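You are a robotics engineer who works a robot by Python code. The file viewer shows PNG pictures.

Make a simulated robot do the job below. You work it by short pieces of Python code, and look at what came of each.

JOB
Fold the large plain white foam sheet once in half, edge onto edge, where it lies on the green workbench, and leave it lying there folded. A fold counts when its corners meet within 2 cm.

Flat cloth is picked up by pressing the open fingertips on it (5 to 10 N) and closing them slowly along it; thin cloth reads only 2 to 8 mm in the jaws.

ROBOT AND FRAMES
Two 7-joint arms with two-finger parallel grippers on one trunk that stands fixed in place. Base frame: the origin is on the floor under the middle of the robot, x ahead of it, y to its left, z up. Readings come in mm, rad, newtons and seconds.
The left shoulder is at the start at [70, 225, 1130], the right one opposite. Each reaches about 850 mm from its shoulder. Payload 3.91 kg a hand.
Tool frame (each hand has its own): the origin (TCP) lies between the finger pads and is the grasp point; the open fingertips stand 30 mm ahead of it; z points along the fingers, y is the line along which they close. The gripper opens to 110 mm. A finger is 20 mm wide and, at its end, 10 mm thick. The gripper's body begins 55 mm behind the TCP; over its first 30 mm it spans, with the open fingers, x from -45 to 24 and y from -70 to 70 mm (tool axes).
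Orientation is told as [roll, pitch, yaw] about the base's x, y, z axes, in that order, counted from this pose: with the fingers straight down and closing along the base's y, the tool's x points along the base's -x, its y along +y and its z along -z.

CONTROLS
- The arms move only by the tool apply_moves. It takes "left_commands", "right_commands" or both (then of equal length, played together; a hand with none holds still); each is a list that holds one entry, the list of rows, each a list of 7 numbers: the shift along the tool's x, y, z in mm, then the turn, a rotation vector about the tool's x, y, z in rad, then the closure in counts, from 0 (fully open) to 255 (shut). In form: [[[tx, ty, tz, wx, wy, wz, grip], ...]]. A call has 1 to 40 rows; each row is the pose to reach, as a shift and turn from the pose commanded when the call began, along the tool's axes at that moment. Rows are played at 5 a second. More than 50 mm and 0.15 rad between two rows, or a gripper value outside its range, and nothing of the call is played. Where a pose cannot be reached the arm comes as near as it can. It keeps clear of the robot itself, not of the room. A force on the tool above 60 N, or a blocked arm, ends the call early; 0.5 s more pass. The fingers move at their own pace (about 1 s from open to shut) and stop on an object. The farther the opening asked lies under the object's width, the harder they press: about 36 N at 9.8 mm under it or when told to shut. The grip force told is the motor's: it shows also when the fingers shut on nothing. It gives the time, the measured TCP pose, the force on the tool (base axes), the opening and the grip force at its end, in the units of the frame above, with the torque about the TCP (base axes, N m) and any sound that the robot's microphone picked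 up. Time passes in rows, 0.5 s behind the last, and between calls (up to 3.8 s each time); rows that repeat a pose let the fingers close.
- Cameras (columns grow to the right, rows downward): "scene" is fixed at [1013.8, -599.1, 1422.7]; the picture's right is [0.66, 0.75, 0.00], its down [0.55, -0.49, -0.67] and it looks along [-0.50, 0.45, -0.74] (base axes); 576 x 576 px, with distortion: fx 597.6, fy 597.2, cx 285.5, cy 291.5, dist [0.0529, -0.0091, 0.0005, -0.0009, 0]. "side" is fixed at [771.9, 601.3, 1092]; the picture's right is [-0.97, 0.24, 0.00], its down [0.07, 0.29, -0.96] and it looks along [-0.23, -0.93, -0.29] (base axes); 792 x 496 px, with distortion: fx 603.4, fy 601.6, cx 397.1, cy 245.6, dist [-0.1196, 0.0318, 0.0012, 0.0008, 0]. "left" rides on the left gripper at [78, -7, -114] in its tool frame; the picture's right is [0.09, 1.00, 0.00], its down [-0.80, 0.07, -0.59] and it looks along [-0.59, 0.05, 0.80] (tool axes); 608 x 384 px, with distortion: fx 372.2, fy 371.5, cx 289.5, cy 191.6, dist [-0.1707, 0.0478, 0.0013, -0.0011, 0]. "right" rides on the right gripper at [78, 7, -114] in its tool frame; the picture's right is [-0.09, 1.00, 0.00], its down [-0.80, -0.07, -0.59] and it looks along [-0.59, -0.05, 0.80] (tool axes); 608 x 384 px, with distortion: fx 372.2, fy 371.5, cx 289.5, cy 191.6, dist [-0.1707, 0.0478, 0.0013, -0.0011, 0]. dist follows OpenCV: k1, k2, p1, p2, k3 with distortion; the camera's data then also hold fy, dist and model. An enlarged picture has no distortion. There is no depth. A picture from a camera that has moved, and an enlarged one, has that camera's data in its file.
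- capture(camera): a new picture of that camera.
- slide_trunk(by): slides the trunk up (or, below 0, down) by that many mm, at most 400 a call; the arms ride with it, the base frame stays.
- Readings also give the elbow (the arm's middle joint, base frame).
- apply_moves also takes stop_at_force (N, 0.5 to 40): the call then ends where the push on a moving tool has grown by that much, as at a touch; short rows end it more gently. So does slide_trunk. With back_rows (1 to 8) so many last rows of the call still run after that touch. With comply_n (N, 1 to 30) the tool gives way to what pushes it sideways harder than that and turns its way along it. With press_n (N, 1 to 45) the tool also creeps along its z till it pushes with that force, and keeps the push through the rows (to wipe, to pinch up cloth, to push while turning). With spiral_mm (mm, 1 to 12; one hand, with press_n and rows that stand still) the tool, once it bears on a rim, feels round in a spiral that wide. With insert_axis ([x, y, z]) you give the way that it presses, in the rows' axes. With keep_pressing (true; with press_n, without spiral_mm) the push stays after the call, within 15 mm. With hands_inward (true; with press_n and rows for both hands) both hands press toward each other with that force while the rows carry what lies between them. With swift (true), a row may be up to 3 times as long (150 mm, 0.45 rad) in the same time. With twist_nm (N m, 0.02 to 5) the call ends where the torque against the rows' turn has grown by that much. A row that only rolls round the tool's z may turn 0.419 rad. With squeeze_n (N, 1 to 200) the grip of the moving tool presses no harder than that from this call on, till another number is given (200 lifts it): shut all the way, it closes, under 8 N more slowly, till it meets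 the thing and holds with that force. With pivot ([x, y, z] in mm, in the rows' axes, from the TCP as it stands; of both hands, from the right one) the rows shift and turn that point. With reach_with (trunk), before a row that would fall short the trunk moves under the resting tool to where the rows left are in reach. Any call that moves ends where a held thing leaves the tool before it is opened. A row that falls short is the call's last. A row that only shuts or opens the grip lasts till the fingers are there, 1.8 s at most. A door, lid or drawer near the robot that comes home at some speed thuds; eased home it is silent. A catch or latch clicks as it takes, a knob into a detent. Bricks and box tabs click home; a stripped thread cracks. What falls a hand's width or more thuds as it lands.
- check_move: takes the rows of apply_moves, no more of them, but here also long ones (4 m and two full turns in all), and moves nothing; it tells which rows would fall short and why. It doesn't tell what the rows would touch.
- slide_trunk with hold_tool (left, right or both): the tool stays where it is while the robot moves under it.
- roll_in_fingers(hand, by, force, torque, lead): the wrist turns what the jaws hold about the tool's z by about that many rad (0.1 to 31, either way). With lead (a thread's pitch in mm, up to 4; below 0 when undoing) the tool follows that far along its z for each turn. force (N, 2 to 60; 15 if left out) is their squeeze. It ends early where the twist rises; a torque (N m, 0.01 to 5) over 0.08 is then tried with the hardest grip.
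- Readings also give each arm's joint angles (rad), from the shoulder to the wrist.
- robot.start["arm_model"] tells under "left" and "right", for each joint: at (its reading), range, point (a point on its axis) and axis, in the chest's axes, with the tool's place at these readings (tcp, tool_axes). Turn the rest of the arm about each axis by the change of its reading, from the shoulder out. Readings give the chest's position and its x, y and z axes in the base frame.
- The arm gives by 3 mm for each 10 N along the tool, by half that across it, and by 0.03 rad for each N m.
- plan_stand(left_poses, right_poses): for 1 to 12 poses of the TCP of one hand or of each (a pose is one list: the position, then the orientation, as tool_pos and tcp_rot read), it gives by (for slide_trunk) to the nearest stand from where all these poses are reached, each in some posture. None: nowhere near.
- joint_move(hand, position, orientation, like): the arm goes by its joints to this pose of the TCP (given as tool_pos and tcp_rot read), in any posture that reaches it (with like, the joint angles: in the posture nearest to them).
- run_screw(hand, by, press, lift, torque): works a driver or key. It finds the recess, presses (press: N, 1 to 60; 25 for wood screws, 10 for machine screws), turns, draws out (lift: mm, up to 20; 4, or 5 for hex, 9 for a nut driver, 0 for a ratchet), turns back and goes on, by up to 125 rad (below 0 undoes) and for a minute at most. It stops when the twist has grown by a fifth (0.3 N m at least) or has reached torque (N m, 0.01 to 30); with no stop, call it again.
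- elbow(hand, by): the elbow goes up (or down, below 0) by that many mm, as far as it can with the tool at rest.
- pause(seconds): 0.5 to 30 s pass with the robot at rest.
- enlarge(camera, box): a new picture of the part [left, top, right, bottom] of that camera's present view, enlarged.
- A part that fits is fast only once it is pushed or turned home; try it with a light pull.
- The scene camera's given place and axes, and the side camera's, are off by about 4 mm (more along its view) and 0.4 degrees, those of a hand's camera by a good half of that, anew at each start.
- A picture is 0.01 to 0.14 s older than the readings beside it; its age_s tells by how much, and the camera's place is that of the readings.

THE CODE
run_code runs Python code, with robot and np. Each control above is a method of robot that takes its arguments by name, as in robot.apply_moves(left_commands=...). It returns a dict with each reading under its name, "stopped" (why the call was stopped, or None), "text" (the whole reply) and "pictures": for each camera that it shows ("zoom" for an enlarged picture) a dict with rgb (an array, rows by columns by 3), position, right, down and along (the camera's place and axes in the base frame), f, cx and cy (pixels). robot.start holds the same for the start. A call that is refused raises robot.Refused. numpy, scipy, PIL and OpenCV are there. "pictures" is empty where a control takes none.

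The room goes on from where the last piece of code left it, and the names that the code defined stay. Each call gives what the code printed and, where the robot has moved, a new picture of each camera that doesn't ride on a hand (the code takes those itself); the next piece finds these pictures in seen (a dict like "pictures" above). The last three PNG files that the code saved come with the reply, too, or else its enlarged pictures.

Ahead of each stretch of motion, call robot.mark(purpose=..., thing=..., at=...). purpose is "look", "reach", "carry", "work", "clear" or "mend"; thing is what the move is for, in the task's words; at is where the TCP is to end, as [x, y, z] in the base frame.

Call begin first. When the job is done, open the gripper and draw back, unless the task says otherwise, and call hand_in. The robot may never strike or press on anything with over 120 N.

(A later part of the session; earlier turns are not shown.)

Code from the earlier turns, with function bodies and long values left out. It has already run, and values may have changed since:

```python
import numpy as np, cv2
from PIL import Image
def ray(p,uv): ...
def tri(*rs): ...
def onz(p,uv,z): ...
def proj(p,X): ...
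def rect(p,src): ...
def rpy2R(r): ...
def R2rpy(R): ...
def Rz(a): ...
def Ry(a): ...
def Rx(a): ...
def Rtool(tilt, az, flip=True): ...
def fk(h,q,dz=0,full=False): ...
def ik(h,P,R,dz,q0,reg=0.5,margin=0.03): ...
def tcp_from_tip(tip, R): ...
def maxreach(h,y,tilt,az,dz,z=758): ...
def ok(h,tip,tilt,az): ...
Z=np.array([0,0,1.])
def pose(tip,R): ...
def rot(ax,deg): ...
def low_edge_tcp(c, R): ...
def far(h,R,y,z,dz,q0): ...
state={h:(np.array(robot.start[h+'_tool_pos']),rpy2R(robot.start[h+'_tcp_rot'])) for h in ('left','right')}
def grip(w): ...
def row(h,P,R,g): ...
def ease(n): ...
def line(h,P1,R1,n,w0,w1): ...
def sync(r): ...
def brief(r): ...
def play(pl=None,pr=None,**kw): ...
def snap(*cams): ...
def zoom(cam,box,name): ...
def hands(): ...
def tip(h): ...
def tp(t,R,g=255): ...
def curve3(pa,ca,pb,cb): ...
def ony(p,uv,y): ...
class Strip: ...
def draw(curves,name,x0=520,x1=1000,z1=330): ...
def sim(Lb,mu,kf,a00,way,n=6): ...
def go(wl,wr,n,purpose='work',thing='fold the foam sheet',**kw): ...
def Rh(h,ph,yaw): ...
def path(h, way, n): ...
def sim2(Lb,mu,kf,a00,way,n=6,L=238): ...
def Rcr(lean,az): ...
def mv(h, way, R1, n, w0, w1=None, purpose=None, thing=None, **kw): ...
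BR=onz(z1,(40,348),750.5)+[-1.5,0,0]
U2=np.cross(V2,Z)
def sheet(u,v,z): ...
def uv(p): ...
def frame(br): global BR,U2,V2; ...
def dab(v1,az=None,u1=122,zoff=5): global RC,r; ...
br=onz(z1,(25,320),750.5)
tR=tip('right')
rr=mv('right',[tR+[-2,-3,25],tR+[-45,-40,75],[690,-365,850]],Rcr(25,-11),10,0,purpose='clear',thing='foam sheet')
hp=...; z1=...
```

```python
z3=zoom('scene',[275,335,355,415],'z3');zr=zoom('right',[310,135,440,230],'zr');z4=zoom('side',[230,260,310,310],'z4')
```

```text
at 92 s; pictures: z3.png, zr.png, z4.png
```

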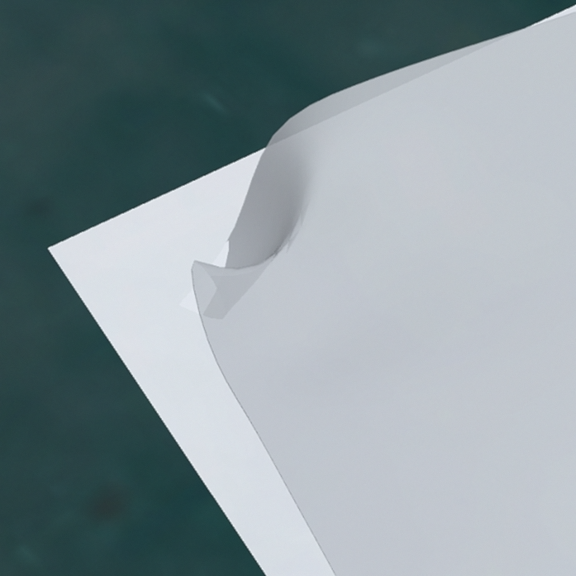

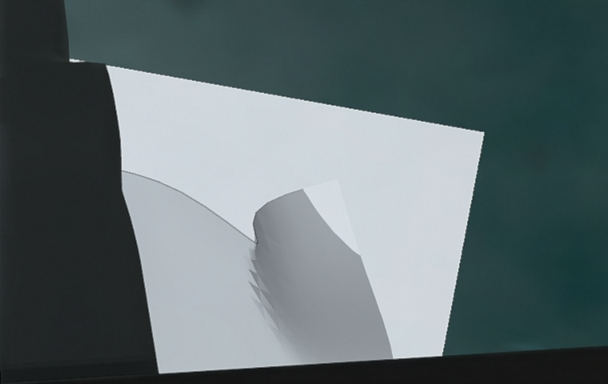

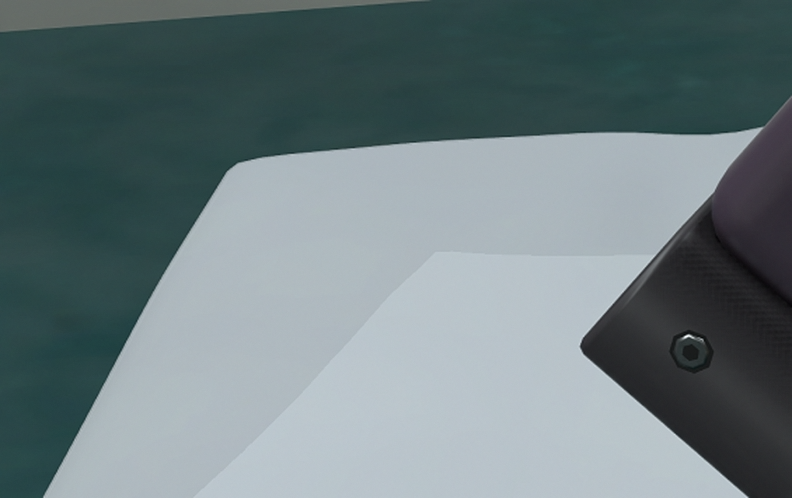

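```python
X,e=tri(ray(z3,(48,248)),ray(zr,(484,132)));print('BR',X,e,onz(z3,(48,248),750.5),onz(zr,(484,132),750.5))
frame([*((onz(z3,(48,248),750.5)+onz(zr,(484,132),750.5))/2)]);print(BR,U2,uv(BR))
for name,p,q in (('corner',(180,304),(338,179)),('ridge end',(193,262),(257,243)),('edge pt',(229,240),(361,256))):
    X,e=tri(ray(z3,p),ray(zr,q));print(name,uv(X),np.round(e,1),'on table',uv(onz(z3,p,752)),uv(onz(zr,q,752)))
print('side edge',[uv(p) for p in curve3(zr,[(122,171),(160,182),(200,203),(235,227)],z3,[(193,262),(196,300),(205,330),(220,367),(270,455),(335,575)])])
print('near edge',[uv(p) for p in curve3(zr,[(372,290),(384,325),(393,357)],z3,[(229,240),(245,200),(265,152),(290,118),(330,95),(420,62)])])
print('fold right end',uv(tri(ray(z1,(141,441)),ray(z4,(232,167)))[0]))
```

```text
BR [ 655.81 -289.1   745.25] [np.float64(0.3204987909527639), np.float64(0.32049879095278083)] [ 658.73 -291.85  750.5 ] [ 654.75 -291.95  750.5 ]
[ 656.74 -291.9   750.5 ] [ 0.98 -0.21  0.  ] [-0.0, -296.9, 750.5]
corner [22.3, -279.2, 746.0] [0.3 0.3] on table [26.0, -281.6, 752.0] [21.2, -283.2, 752.0]
ridge end [30.6, -281.7, 772.3] [0.6 0.6] on table [19.0, -274.7, 752.0] [35.2, -264.9, 752.0]
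edge pt [16.1, -264.9, 749.0] [0.3 0.3] on table [18.1, -266.3, 752.0] [15.6, -266.9, 752.0]
side edge [[55.9, -289.3, 770.6], [49.0, -288.2, 770.0], [41.0, -286.7, 771.8], [34.3, -284.0, 773.0]]
near edge [[12.7, -259.9, 752.6], [9.3, -254.9, 755.8], [6.6, -250.0, 758.5]]
fold right end [129.0, -296.9, 766.2]
at 92 s; pictures: none, as the robot has not moved
```

```python
AZ=np.degrees(np.arctan2(U2[1],U2[0]))+23;D=np.array([np.cos(np.radians(AZ)),np.sin(np.radians(AZ)),0])
W2=32
cen=sheet(19,-273,750)+(6+W2/2)*D;print(AZ,cen)
RV=Rcr(0,AZ)
print(robot.check_move(right_commands=[[row('right',*tp(cen+[0,0,45],RV)),row('right',*tp(cen,RV))]])['text'])
rr=mv('right',[cen+[0,-25,62],cen+[0,0,40]],RV,8,0,W2,purpose='mend',thing='upper right corner of the foam sheet')
if rr:
    r=rr;sync(r);zr=zoom('right',[170,10,430,200],'zr');z3=zoom('scene',[275,325,365,415],'z3')
```

```text
10.990227423356957 [ 701.88 -268.32  750.  ]
right hand would fall short: row 1, 2 (row 1: joint 3 at its end (1 is at the shoulder); short by 21.0 mm and 0.105 rad; another posture of the arm reaches the last pose; with reach_with the robot looks for a place from which the rows are in reach)
right hand would fall short: row 7, 8 (row 7: joint 3 at its end (1 is at the shoulder); short by 11.0 mm and 0.07 rad; another posture of the arm reaches the last pose; with reach_with the robot looks for a place from which the rows are in reach)
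at 92 s; pictures: scene, side
```

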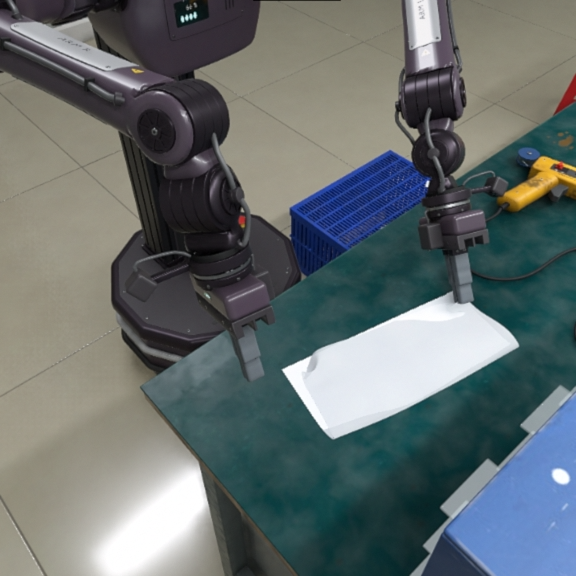

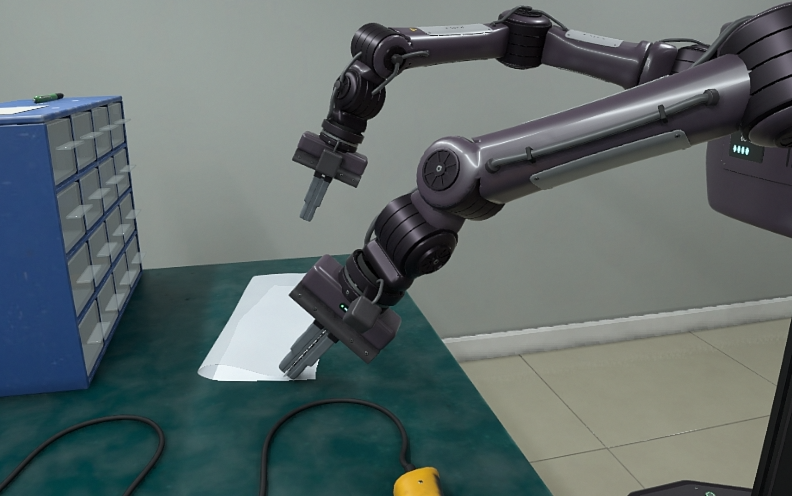

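```python
for az in (11,0,-10):
  Dd=np.array([np.cos(np.radians(az)),np.sin(np.radians(az)),0])
  for side in (-30,-15,15,25,35,45):
    R=rot(Dd,side)@Rcr(0,az)
    rows=[row('right',low_edge_tcp(cen+[0,0,z],R),R,180) for z in (38,0)]
    t=robot.check_move(right_commands=[rows])['text']
    print(az,side,R[:,2],t[:150])
```

```text
11 -30 [ 0.1  -0.49 -0.87] right hand would fall short: row 1, 2 (row 1: joint 3 at its end (1 is at the shoulder); short by 19.0 mm and 0.105 rad; another posture of the arm re
11 -15 [ 0.05 -0.25 -0.97] right hand would fall short: row 1, 2 (row 1: joint 3 at its end (1 is at the shoulder); short by 19.0 mm and 0.105 rad; another posture of the arm re
11 15 [-0.05  0.25 -0.97] right hand would fall short: row 1, 2 (row 1: joint 3 at its end (1 is at the shoulder); short by 23.0 mm and 0.14 rad; another posture of the arm rea
11 25 [-0.08  0.41 -0.91] right hand would fall short: row 1, 2 (row 1: joint 3 at its end (1 is at the shoulder); short by 25.0 mm and 0.175 rad; the last pose is in reach wit
11 35 [-0.11  0.56 -0.82] right hand would fall short: row 1, 2 (row 1: joint 3 at its end (1 is at the shoulder); short by 24.0 mm and 0.227 rad; no clear posture reaches the 
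11 45 [-0.13  0.69 -0.71] right hand would fall short: row 1, 2 (row 1: joint 3 at its end (1 is at the shoulder); short by 19.0 mm and 0.192 rad; no clear posture reaches the 
0 -30 [ 0.   -0.5  -0.87] right hand would fall short: row 1, 2 (row 1: joint 3 at its end (1 is at the shoulder); short by 35.0 mm and 0.209 rad; another posture of the arm re
0 -15 [ 0.   -0.26 -0.97] right hand would fall short: row 1, 2 (row 1: joint 3 at its end (1 is at the shoulder); short by 27.0 mm and 0.122 rad; another posture of the arm re
0 15 [ 0.    0.26 -0.97] right hand would fall short: row 1, 2 (row 1: joint 3 at its end (1 is at the shoulder); short by 14.0 mm and 0.07 rad; another posture of the arm rea
0 25 [ 0.    0.42 -0.91] right hand would fall short: row 1, 2 (row 1: joint 3 at its end (1 is at the shoulder); short by 8.0 mm and 0.052 rad; another posture of the arm rea
0 35 [ 0.    0.57 -0.82] right hand would fall short: row 2 (row 2: joint 3 at its end (1 is at the shoulder); short by 10.0 mm and 0.0 rad; the last pose is in reach with the
0 45 [ 0.    0.71 -0.71] right hand would fall short: row 1, 2 (row 1: the arm is stretched; short by 5.0 mm and 0.052 rad; the last pose is in reach with the trunk moved by -
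-10 -30 [-0.09 -0.49 -0.87] right hand would fall short: row 1, 2 (row 1: joint 3 at its end (1 is at the shoulder); short by 46.0 mm and 0.262 rad; the last pose is in reach wit
-10 -15 [-0.04 -0.25 -0.97] right hand would fall short: row 1, 2 (row 1: joint 3 at its end (1 is at the shoulder); short by 31.0 mm and 0.14 rad; another posture of the arm rea
-10 15 [ 0.04  0.25 -0.97] every row is in reach
-10 25 [ 0.07  0.42 -0.91] every row is in reach
-10 35 [ 0.1   0.56 -0.82] every row is in reach
-10 45 [ 0.12  0.7  -0.71] every row is in reach
at 92 s; pictures: scene, side
```

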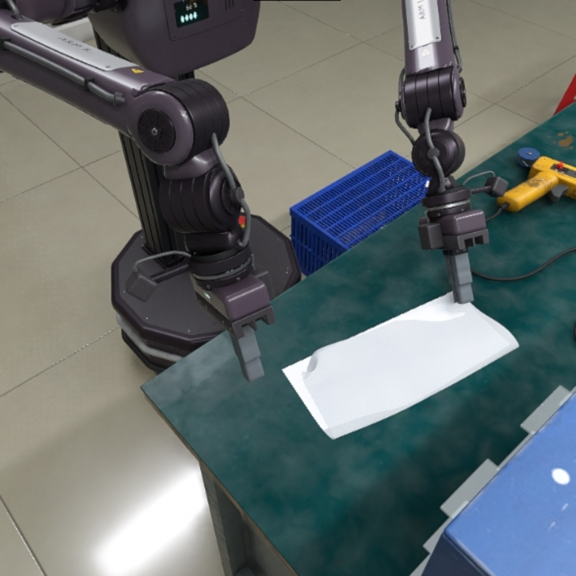

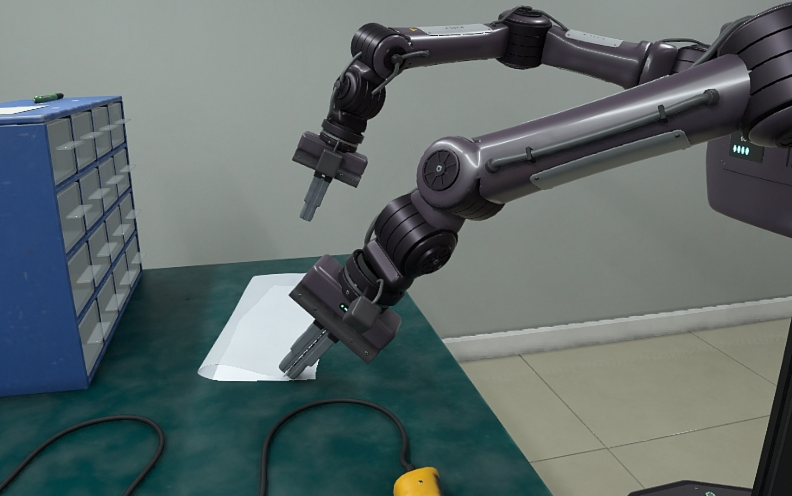

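```python
def Rsp(az,side=22):
    Dd=np.array([np.cos(np.radians(az)),np.sin(np.radians(az)),0]);return rot(Dd,side)@Rcr(0,az),Dd
RS,D=Rsp(-9)
cen=sheet(27,-277,750)+W2/2*D;print(cen)
def tip_from_edge(c,R): return low_edge_tcp(c,R)+30*R[:,2]
g=tip_from_edge(cen+[0,0,36],RS)
rr=mv('right',[g+[0,-28,22],g],RS,8,0,W2,purpose='mend',thing='upper right corner of the foam sheet')
if rr:
    r=rr;sync(r);zr=zoom('right',[170,0,430,190],'zr');z3=zoom('scene',[270,325,360,415],'z3')
```

```text
[ 703.08 -280.6   750.  ]
t 94.5 stopped None
left [731.7, -4.5, 781.7] [0.715, 0.006, -1.976] F [-0.7, 1.6, 7.0] w 1.5 36.4 q [1.676, 0.112, -2.135, 1.019, -0.545, -0.056, 0.649]
right [706.1, -281.5, 817.4] [0.004, -0.378, 1.414] F [-0.1, 0.7, -0.1] w 32.2 0.1 q [1.646, 0.223, -2.546, 0.312, -0.826, 1.253, 0.757]
at 94 s; pictures: scene, side, zr.png, z3.png
```

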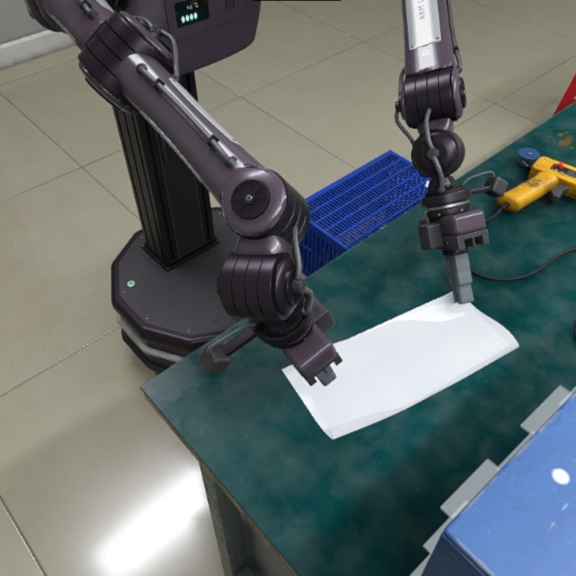

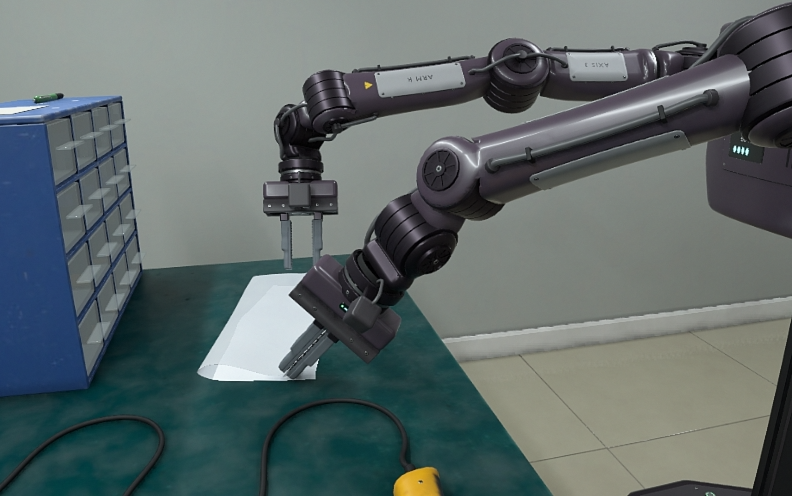

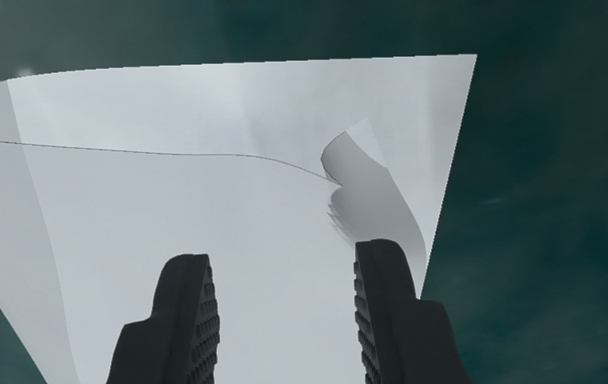

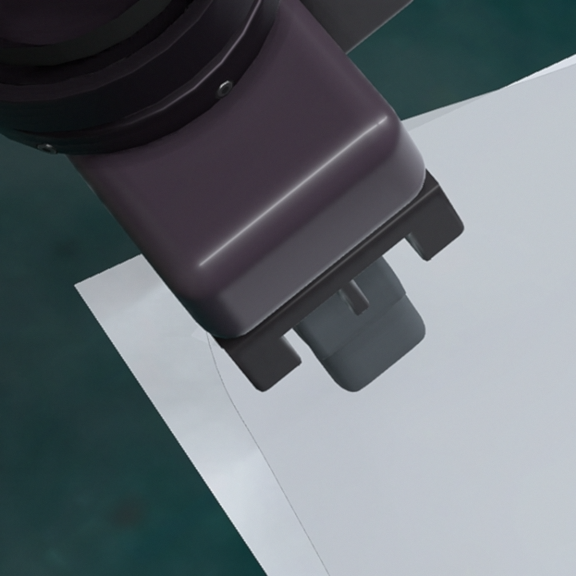

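```python
P,R=state['right']
for s in (-1,1): print('finger',uv(P+R@[10,s*16,30]),proj(zr,P+R@[10,s*16,30]))
for name,u,z in (('BR',(477,55),750.5),('corner',(367,117),752),('edge pt',(388,168),753),('flat start',(345,131),753),('bulge',(321,156),760),('apex',(341,185),775),('edge up',(420,235),762)):
    print(name,uv(onz(zr,u,z)))
img=zr['rgb'].copy()
RS,D=Rsp(-9);cen=sheet(26.5,-278,750)+W2/2*D
Pg=low_edge_tcp(cen+[0,0,2],RS)
for s in (-1,1):
    pts=np.array([proj(zr,Pg+RS@[x,s*y,30]) for x,y in ((10,16),(10,25),(-10,25),(-10,16))]).astype(np.int32)
    cv2.polylines(img,[pts],True,(255,0,0),1)
Image.fromarray(img).save('ov.png')
print(robot.check_move(right_commands=[[row('right',Pg,RS,180)]])['text'])
```

```text
finger [61.9, -273.8, 785.8] [201.24 251.49]
finger [29.9, -275.5, 785.9] [341.93 240.1 ]
BR [-2.7, -295.9, 750.5]
corner [21.4, -281.9, 752.0]
edge pt [14.9, -266.8, 753.0]
flat start [26.7, -279.0, 753.0]
bulge [33.0, -277.6, 760.0]
apex [29.5, -281.7, 775.0]
edge up [5.5, -251.0, 762.0]
every row is in reach
at 94 s; pictures: scene, side, ov.png
```

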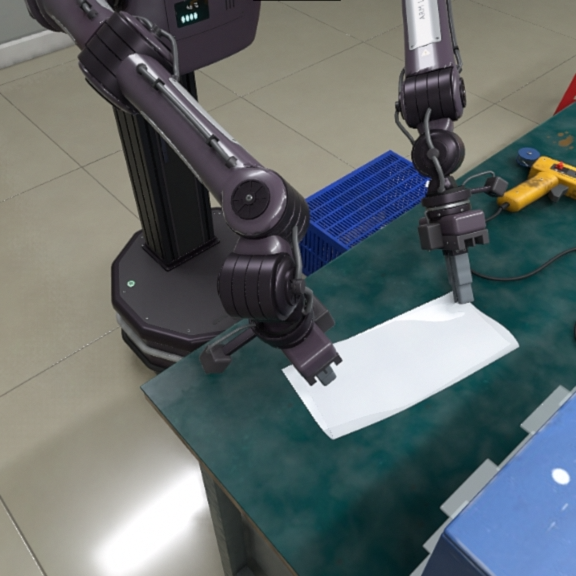

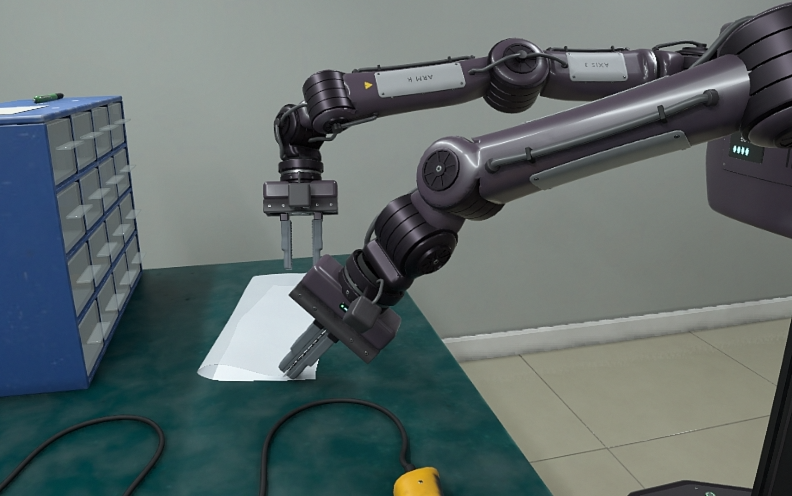

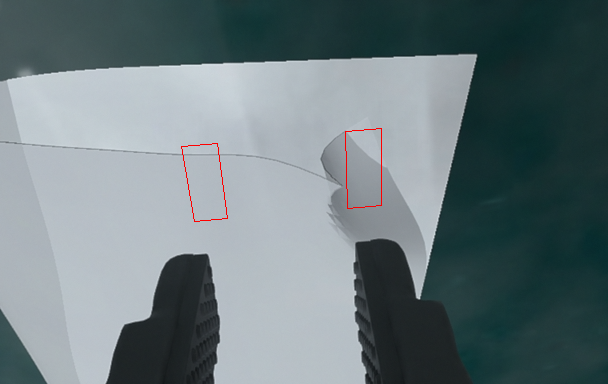

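```python
cen=sheet(28,-277.5,750)+W2/2*D
g=tip_from_edge(cen+[0,0,5],RS)
rr=mv('right',[g+[-1.5,-4,18],g],RS,7,W2,purpose='mend',thing='upper right corner of the foam sheet')
if rr:
    r=rr;sync(r);zr=zoom('right',[190,50,410,190],'zr');z4=zoom('side',[250,240,340,310],'z4')
    P,R=state['right'];print([uv(P+R@[10,s*16,30]) for s in (-1,1)])
```

```text
t 96.8 stopped None
left [731.8, -4.5, 781.7] [0.715, 0.006, -1.976] F [-0.6, 2.6, 7.2] w 1.5 35.6 q [1.676, 0.112, -2.135, 1.019, -0.545, -0.056, 0.649]
right [699.9, -284.3, 786.8] [-0.001, -0.387, 1.413] F [0.4, -0.1, -0.6] w 32.2 0.1 q [1.6, 0.248, -2.473, 0.326, -0.834, 1.178, 0.716]
[[56.5, -277.6, 755.3], [24.6, -279.2, 755.2]]
at 97 s; pictures: scene, side, zr.png, z4.png
```

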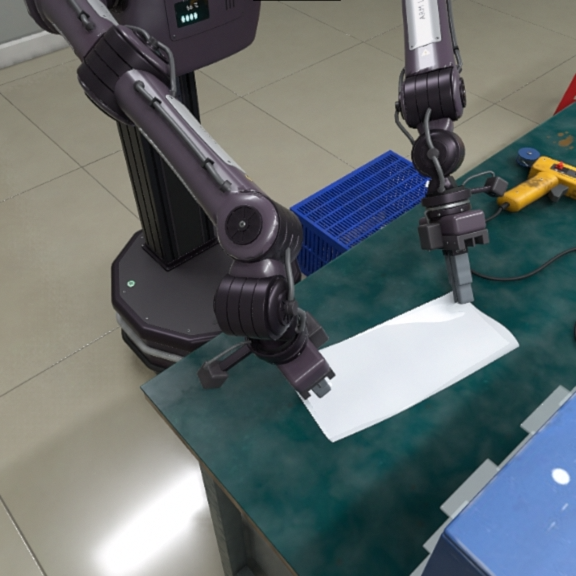

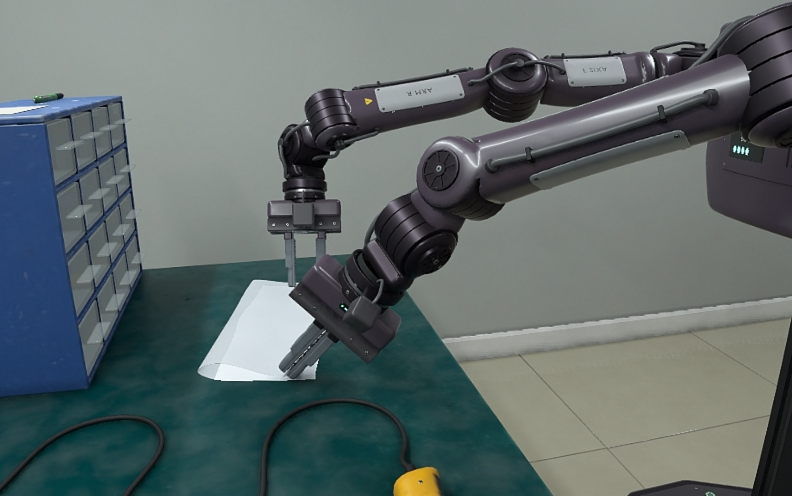

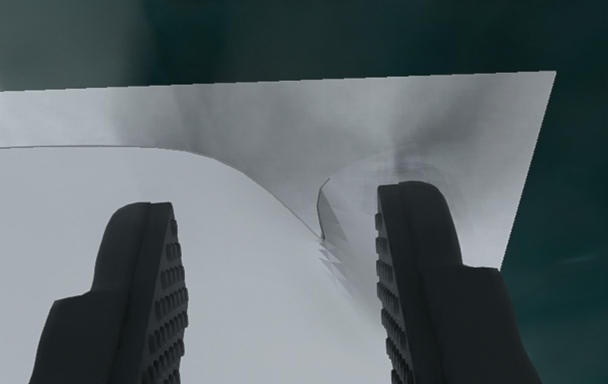

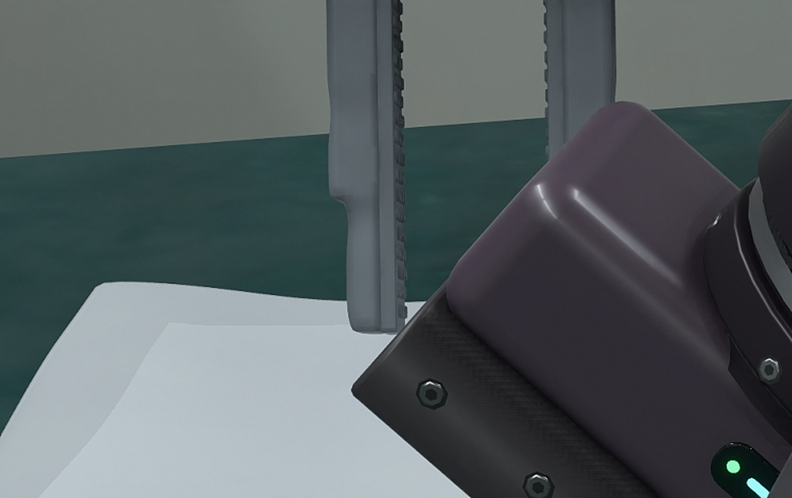

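```python
zr2=zoom('right',[290,85,380,155],'zr2')
g=zr2['rgb'].astype(float).mean(2);d=cv2.GaussianBlur(g,(0,0),1)-cv2.GaussianBlur(g,(0,0),8)
Image.fromarray(np.clip(128+d*14,0,255).astype(np.uint8)).save('enh.png')
print(uv(onz(zr,(555,71),750.5)),uv(onz(zr,(410,148),752)),uv(onz(zr,(330,179),753)))
```

```text
[-2.5, -295.7, 750.5] [17.8, -282.9, 752.0] [30.4, -277.9, 753.0]
at 97 s; pictures: zr2.png, enh.png
```

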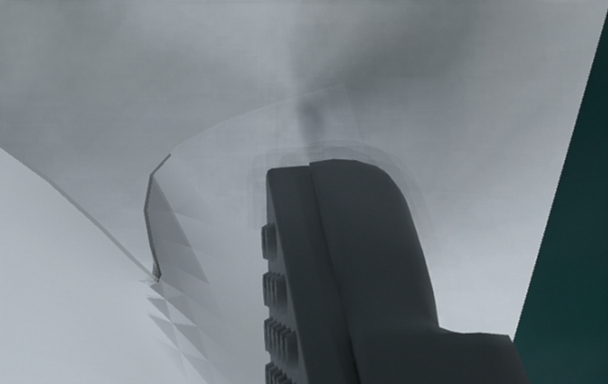

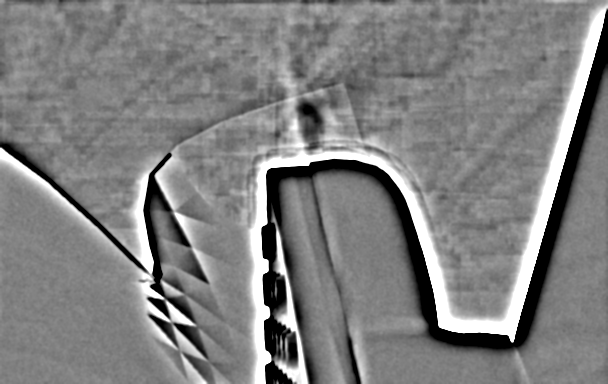

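```python
P,R=state['right'];D=-R[:,1]*[1,1,0];D/=np.linalg.norm(D);print(D)
P1=P+2.5*D+[0,0,-2]
piv=P1+R@[10,-16,30]   # front finger's contact
pr=[(P1,R,grip(W2))]*4
for i in range(1,8):
    w=W2+3.6*i;Q=Rz(6*i/7)
    Pi=piv+Q@(P1-(w-W2)/2*D-piv);pr.append((Pi,Q@R,grip(w)))
pr.append(pr[-1])
c=robot.check_move(right_commands=[[row('right',*p) for p in pr]])['text'];print(c)
if 'every row' in c:
    robot.mark(purpose='mend',thing='smooth out the upper right corner of the foam sheet',at=[float(x) for x in pr[-1][0]])
    r=play(None,pr,press_n=5,insert_axis=[float(x) for x in R.T@[0,0,-1]]);sync(r)
    zr=zoom('right',[170,40,430,200],'zr')
    def enh(p,name='enh.png'):
        g=p['rgb'].astype(float).mean(2);d=cv2.GaussianBlur(g,(0,0),1)-cv2.GaussianBlur(g,(0,0),8)
        Image.fromarray(np.clip(128+d*14,0,255).astype(np.uint8)).save(name)
    enh(zr);z1=zoom('scene',[270,270,530,470],'z1')
```

```text
[ 0.99 -0.16  0.  ]
every row is in reach
t 99.4 stopped None
left [731.7, -4.4, 781.7] [0.715, 0.006, -1.976] F [0.6, 1.1, 7.5] w 1.5 36.2 q [1.674, 0.11, -2.135, 1.018, -0.545, -0.054, 0.648]
right [690.3, -284.7, 783.2] [-0.005, -0.392, 1.519] F [2.0, -0.1, 5.9] w 57.2 0.0 q [1.616, 0.269, -2.484, 0.386, -0.827, 1.183, 0.627]
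at 99 s; pictures: scene, side, zr.png, enh.png, z1.png
```

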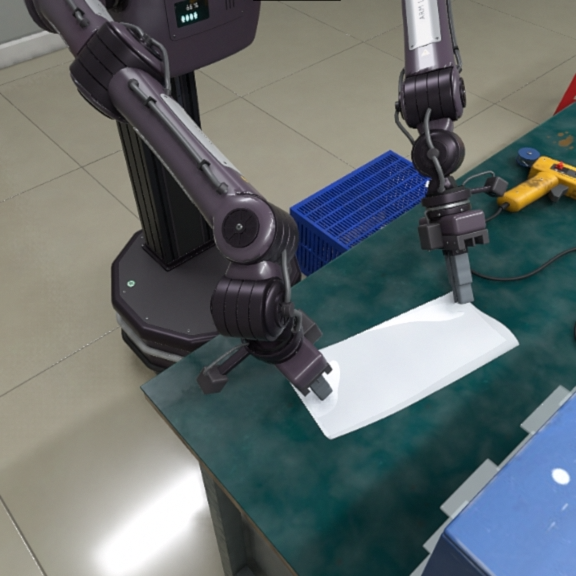

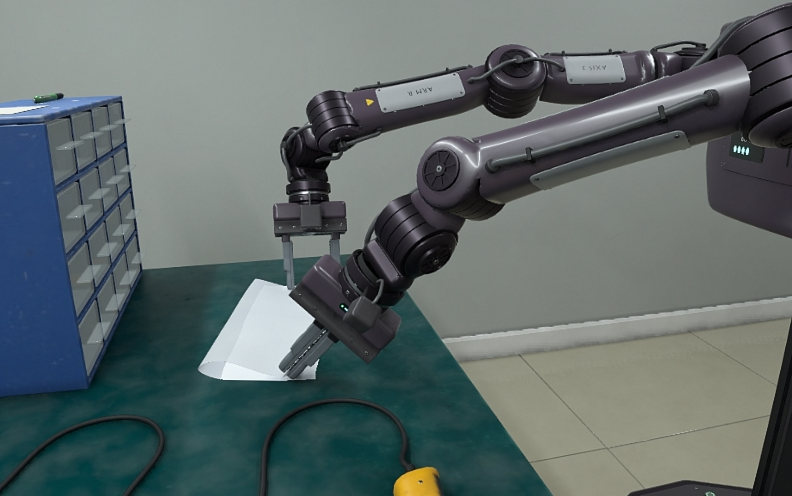

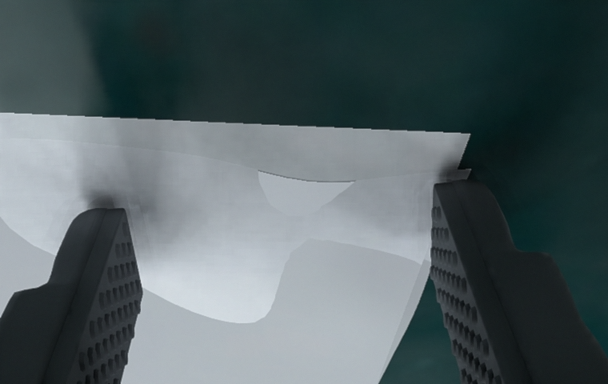

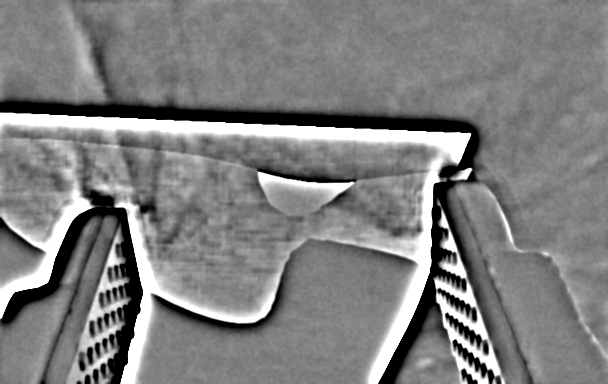

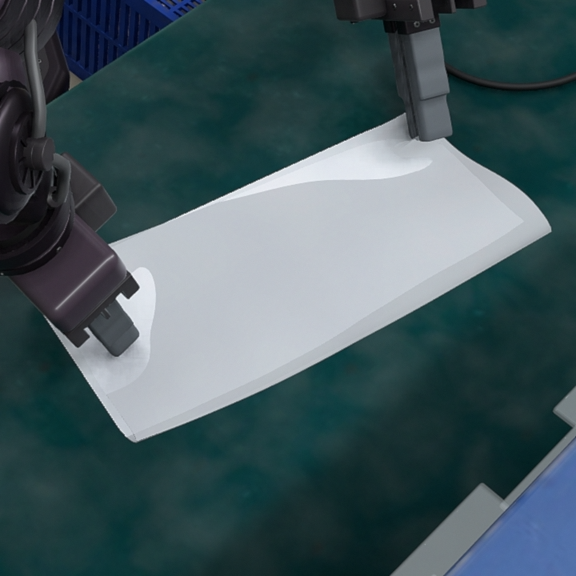

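```python
tR=tip('right');R=state['right'][1]
rr=mv('right',[tR+[0,-1,14],tR+[-4,-8,40],tR+[-14,-22,68]],R,7,57,purpose='clear',thing='upper right corner of the foam sheet')
if rr:
    r=rr;sync(r);zr=zoom('right',[200,20,420,200],'zr');enh(zr);z4=zoom('side',[230,240,350,320],'z4')
```

```text
t 101.7 stopped None
left [731.7, -4.5, 781.7] [0.716, 0.008, -1.977] F [0.2, 0.9, 6.9] w 1.5 36.1 q [1.676, 0.112, -2.135, 1.019, -0.546, -0.056, 0.649]
right [675.7, -308.5, 848.5] [-0.005, -0.39, 1.521] F [0.5, -0.3, -0.3] w 57.7 0.0 q [1.801, 0.356, -2.491, 0.55, -0.986, 1.178, 0.517]
at 102 s; pictures: scene, side, zr.png, enh.png, z4.png
```

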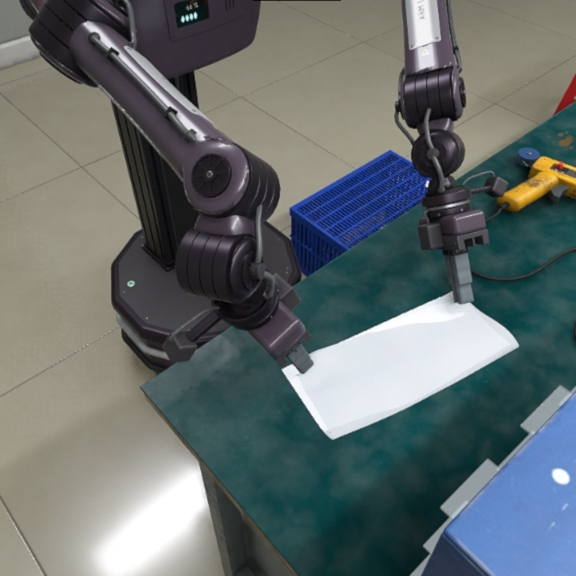

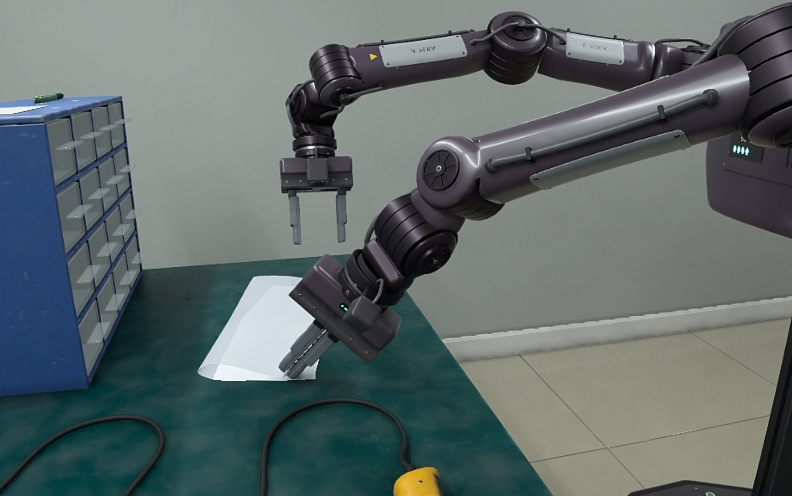

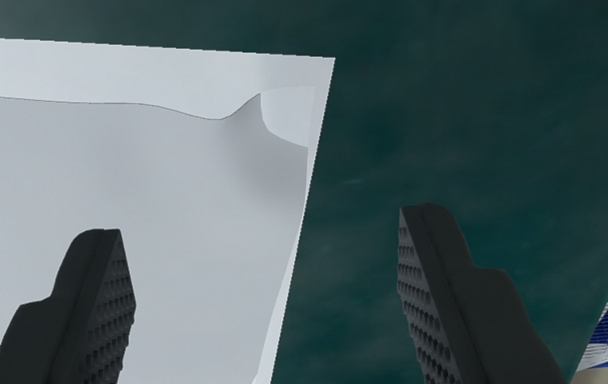

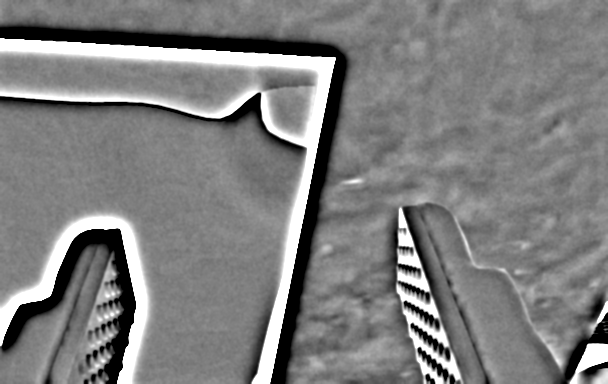

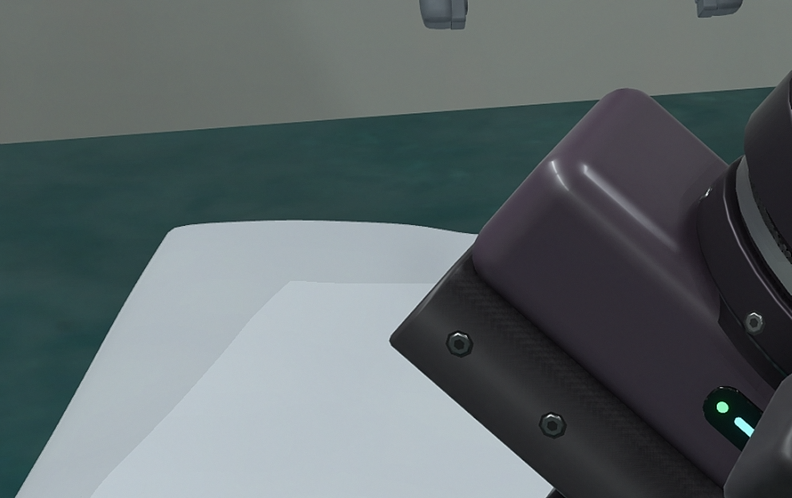

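```python
print('right corners',uv(onz(zr,(336,58),750.5)),uv(onz(zr,(314,86),752)))
P,R=state['left']
robot.mark(purpose='clear',thing='upper left corner of the foam sheet',at=[float(x) for x in P-22*U2+[0,0,36]])
pl=[(P-du*U2+[0,0,dz],R,grip(w)) for du,dz,w in ((0,5,7),(0,9,14),(1,13,17),(5,20,17),(12,29,17),(19,35,17),(22,37,17))]
r=play(pl,None);sync(r)
zl=zoom('left',[180,20,440,200],'zl');z3=zoom('side',[190,310,340,400],'z3');z1=zoom('scene',[420,265,530,375],'z1')
```

```text
right corners [-1.6, -298.8, 750.5] [3.3, -290.9, 752.0]
t 103.4 stopped None
left [708.2, -0.8, 814.1] [0.708, 0.007, -1.975] F [-0.2, -0.3, -0.2] w 16.4 0.1 q [1.778, 0.185, -2.122, 1.199, -0.604, -0.089, 0.707]
right [676.1, -309.0, 848.0] [-0.004, -0.389, 1.518] F [-0.8, 0.5, 0.1] w 57.7 0.0 q [1.803, 0.358, -2.489, 0.553, -0.99, 1.176, 0.517]
at 103 s; pictures: scene, side, zl.png, z3.png, z1.png
```

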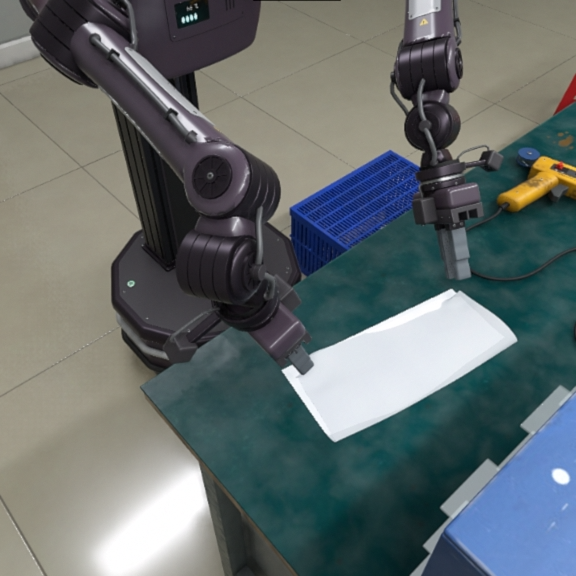

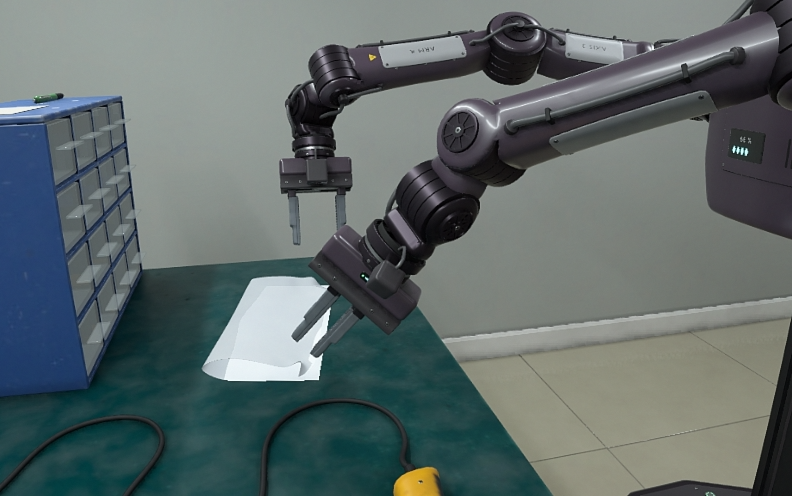

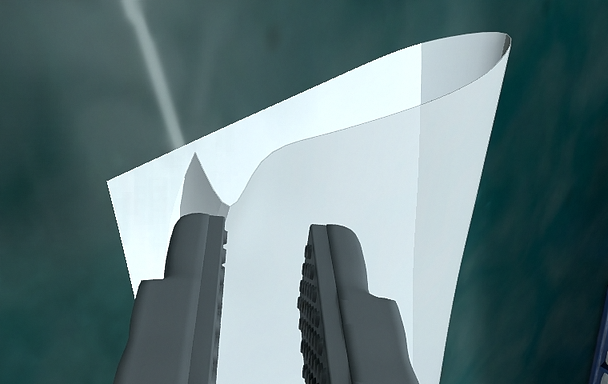

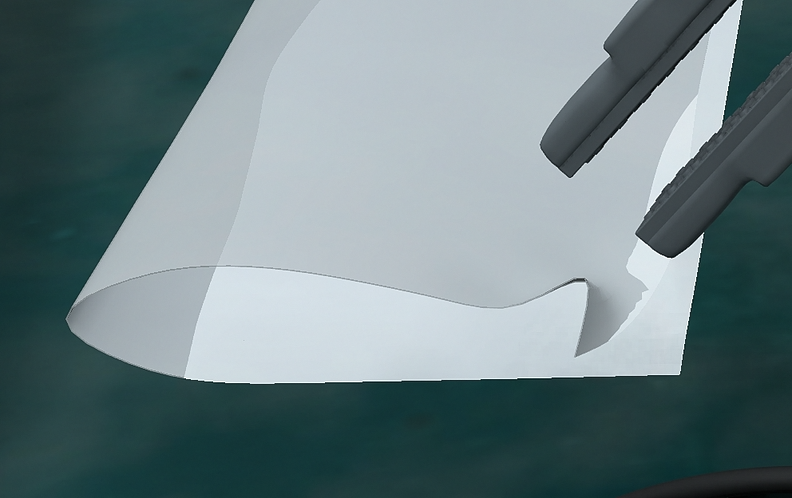

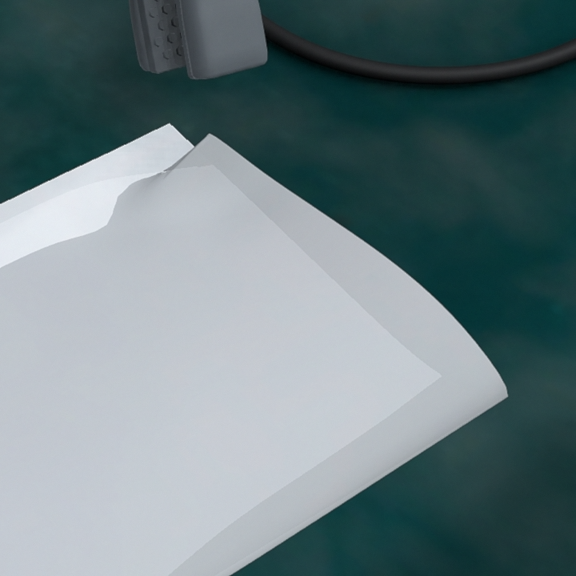

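```python
X,e=tri(ray(z3,(680,375)),ray(zl,(107,181)),ray(z1,(169,123)));print(X,e)
BL=(onz(z3,(680,375),750.7)+onz(zl,(107,181),750.7))/2;print(BL,onz(z3,(680,375),750.7),onz(zl,(107,181),750.7))
B2=(onz(z3,(260,383),750.7)+onz(zl,(360,68),750.7))/2
U2=(B2-BL)/np.linalg.norm(B2-BL);V2=np.cross(Z,U2);print(U2)
print('corner',uv(tri(ray(z3,(575,357)),ray(zl,(195,152)))[0]),uv(onz(z3,(575,357),752)),uv(onz(zl,(195,152),752)))
print('apex',uv(tri(ray(z3,(583,279)),ray(zl,(231,206)),ray(z1,(210,134)))[0]))
print('valley',uv(tri(ray(z3,(497,308)),ray(zl,(270,153)))[0]))
print('fold end',uv(tri(ray(z3,(66,319)),ray(zl,(511,38)),ray(z1,(508,396)))[0]))
print('top',[uv(p) for p in curve3(zl,[(330,131),(380,117),(420,106),(470,85)],z3,[(497,308),(440,299),(350,281),(280,269),(220,265),(160,272),(110,288),(70,313)])])
print('edge',[uv(onz(z3,u,752)) for u in ((607,342),(630,315),(650,288),(668,255))],uv(onz(z1,(163,173),752)))
print('tip',uv(tip('left')),state['left'][1][:,0],state['left'][1][:,2])
```

```text
[716.93   1.69 750.38] [np.float64(1.4715969410010918), np.float64(0.5416942998356938), np.float64(1.0611519444832986)]
[716.38   1.63 750.7 ] [715.56   0.94 750.7 ] [717.19   2.31 750.7 ]
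[ 0.98 -0.2   0.  ]
corner [21.5, 2.6, 757.7] [22.7, -7.1, 752.0] [25.6, -1.1, 752.0]
apex [21.6, -7.9, 769.9]
valley [37.7, -0.8, 767.5]
fold end [131.2, -0.3, 767.9]
top [[53.7, 0.5, 771.8], [68.7, -0.2, 775.1], [81.6, -1.0, 777.4], [102.3, -2.0, 777.8]]
edge [[16.4, -13.5, 752.0], [12.6, -25.5, 752.0], [9.4, -37.9, 752.0], [6.8, -53.8, 752.0]] [17.0, -15.8, 752.0]
tip [11.6, -7.8, 791.3] [0.39 0.92 0.01] [ 0.6  -0.25 -0.76]
at 103 s; pictures: none, as the robot has not moved
```

```python
R=state['left'][1]
rr=mv('left',[sheet(9,-3,779),sheet(12,-3,771),sheet(19,-5,769),sheet(27,-7,766.5)],R,11,16,0,purpose='mend',thing='smooth out the upper left corner of the foam sheet')
if rr:
    r=rr;sync(r);print(uv(tip('left')))
    zl=zoom('left',[200,40,400,180],'zl');z3=zoom('side',[255,335,335,390],'z3')
```

```text
t 106.1 stopped None
left [724.0, -3.2, 789.2] [0.708, 0.007, -1.975] F [0.0, 0.6, 0.5] w 0.0 28.2 q [1.707, 0.136, -2.131, 1.077, -0.565, -0.066, 0.665]
right [676.0, -308.7, 848.1] [-0.004, -0.389, 1.52] F [0.0, -0.6, 0.1] w 57.7 0.0 q [1.805, 0.36, -2.485, 0.557, -0.991, 1.173, 0.515]
[27.6, -6.9, 766.4]
at 106 s; pictures: scene, side, zl.png, z3.png
```

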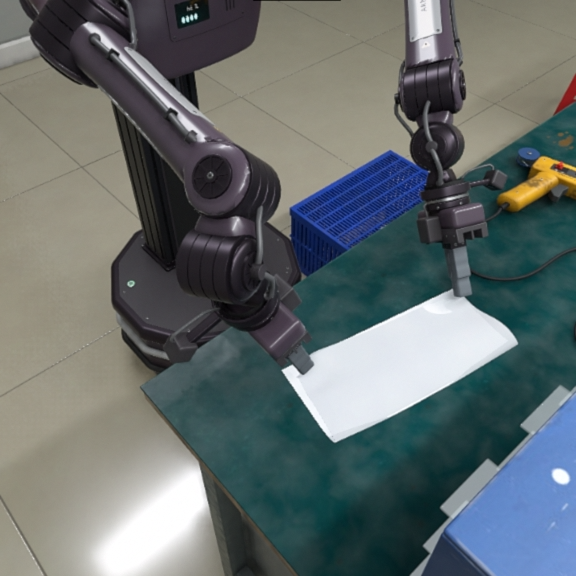

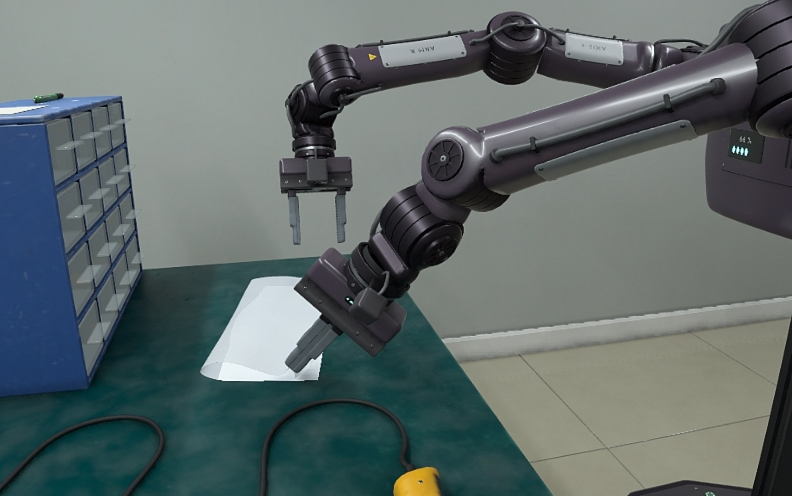

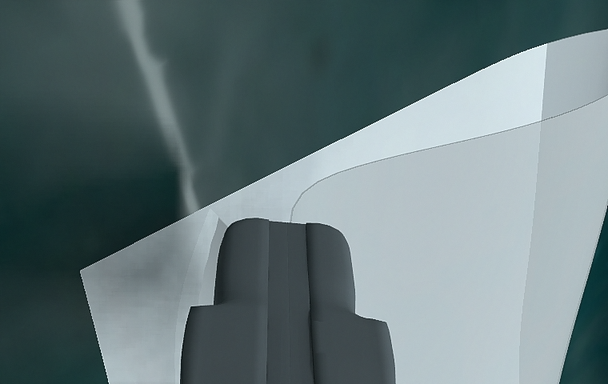

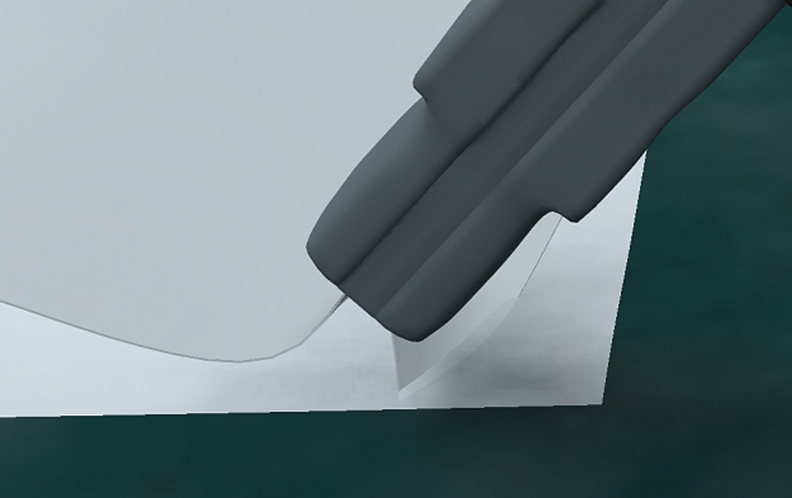

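```python
R=state['left'][1]
rr=mv('left',[sheet(33,-8,764.5),sheet(37,-9,761.5)],R,5,0,purpose='mend',thing='smooth out the upper left corner of the foam sheet')
if rr:
    r=rr;sync(r);print(uv(tip('left')))
    zl=zoom('left',[200,40,400,180],'zl');z3=zoom('side',[255,335,335,390],'z3');z1=zoom('scene',[430,270,500,340],'z1')
```

```text
t 107.4 stopped None
left [732.4, -6.4, 784.6] [0.708, 0.007, -1.975] F [0.0, -0.1, -0.1] w 0.0 27.6 q [1.682, 0.103, -2.133, 1.005, -0.56, -0.04, 0.649]
right [676.0, -308.6, 848.0] [-0.004, -0.389, 1.52] F [-0.4, 0.6, 0.2] w 57.7 0.0 q [1.805, 0.36, -2.485, 0.557, -0.991, 1.173, 0.515]
[36.5, -8.4, 761.8]
at 107 s; pictures: scene, side, zl.png, z3.png, z1.png
```

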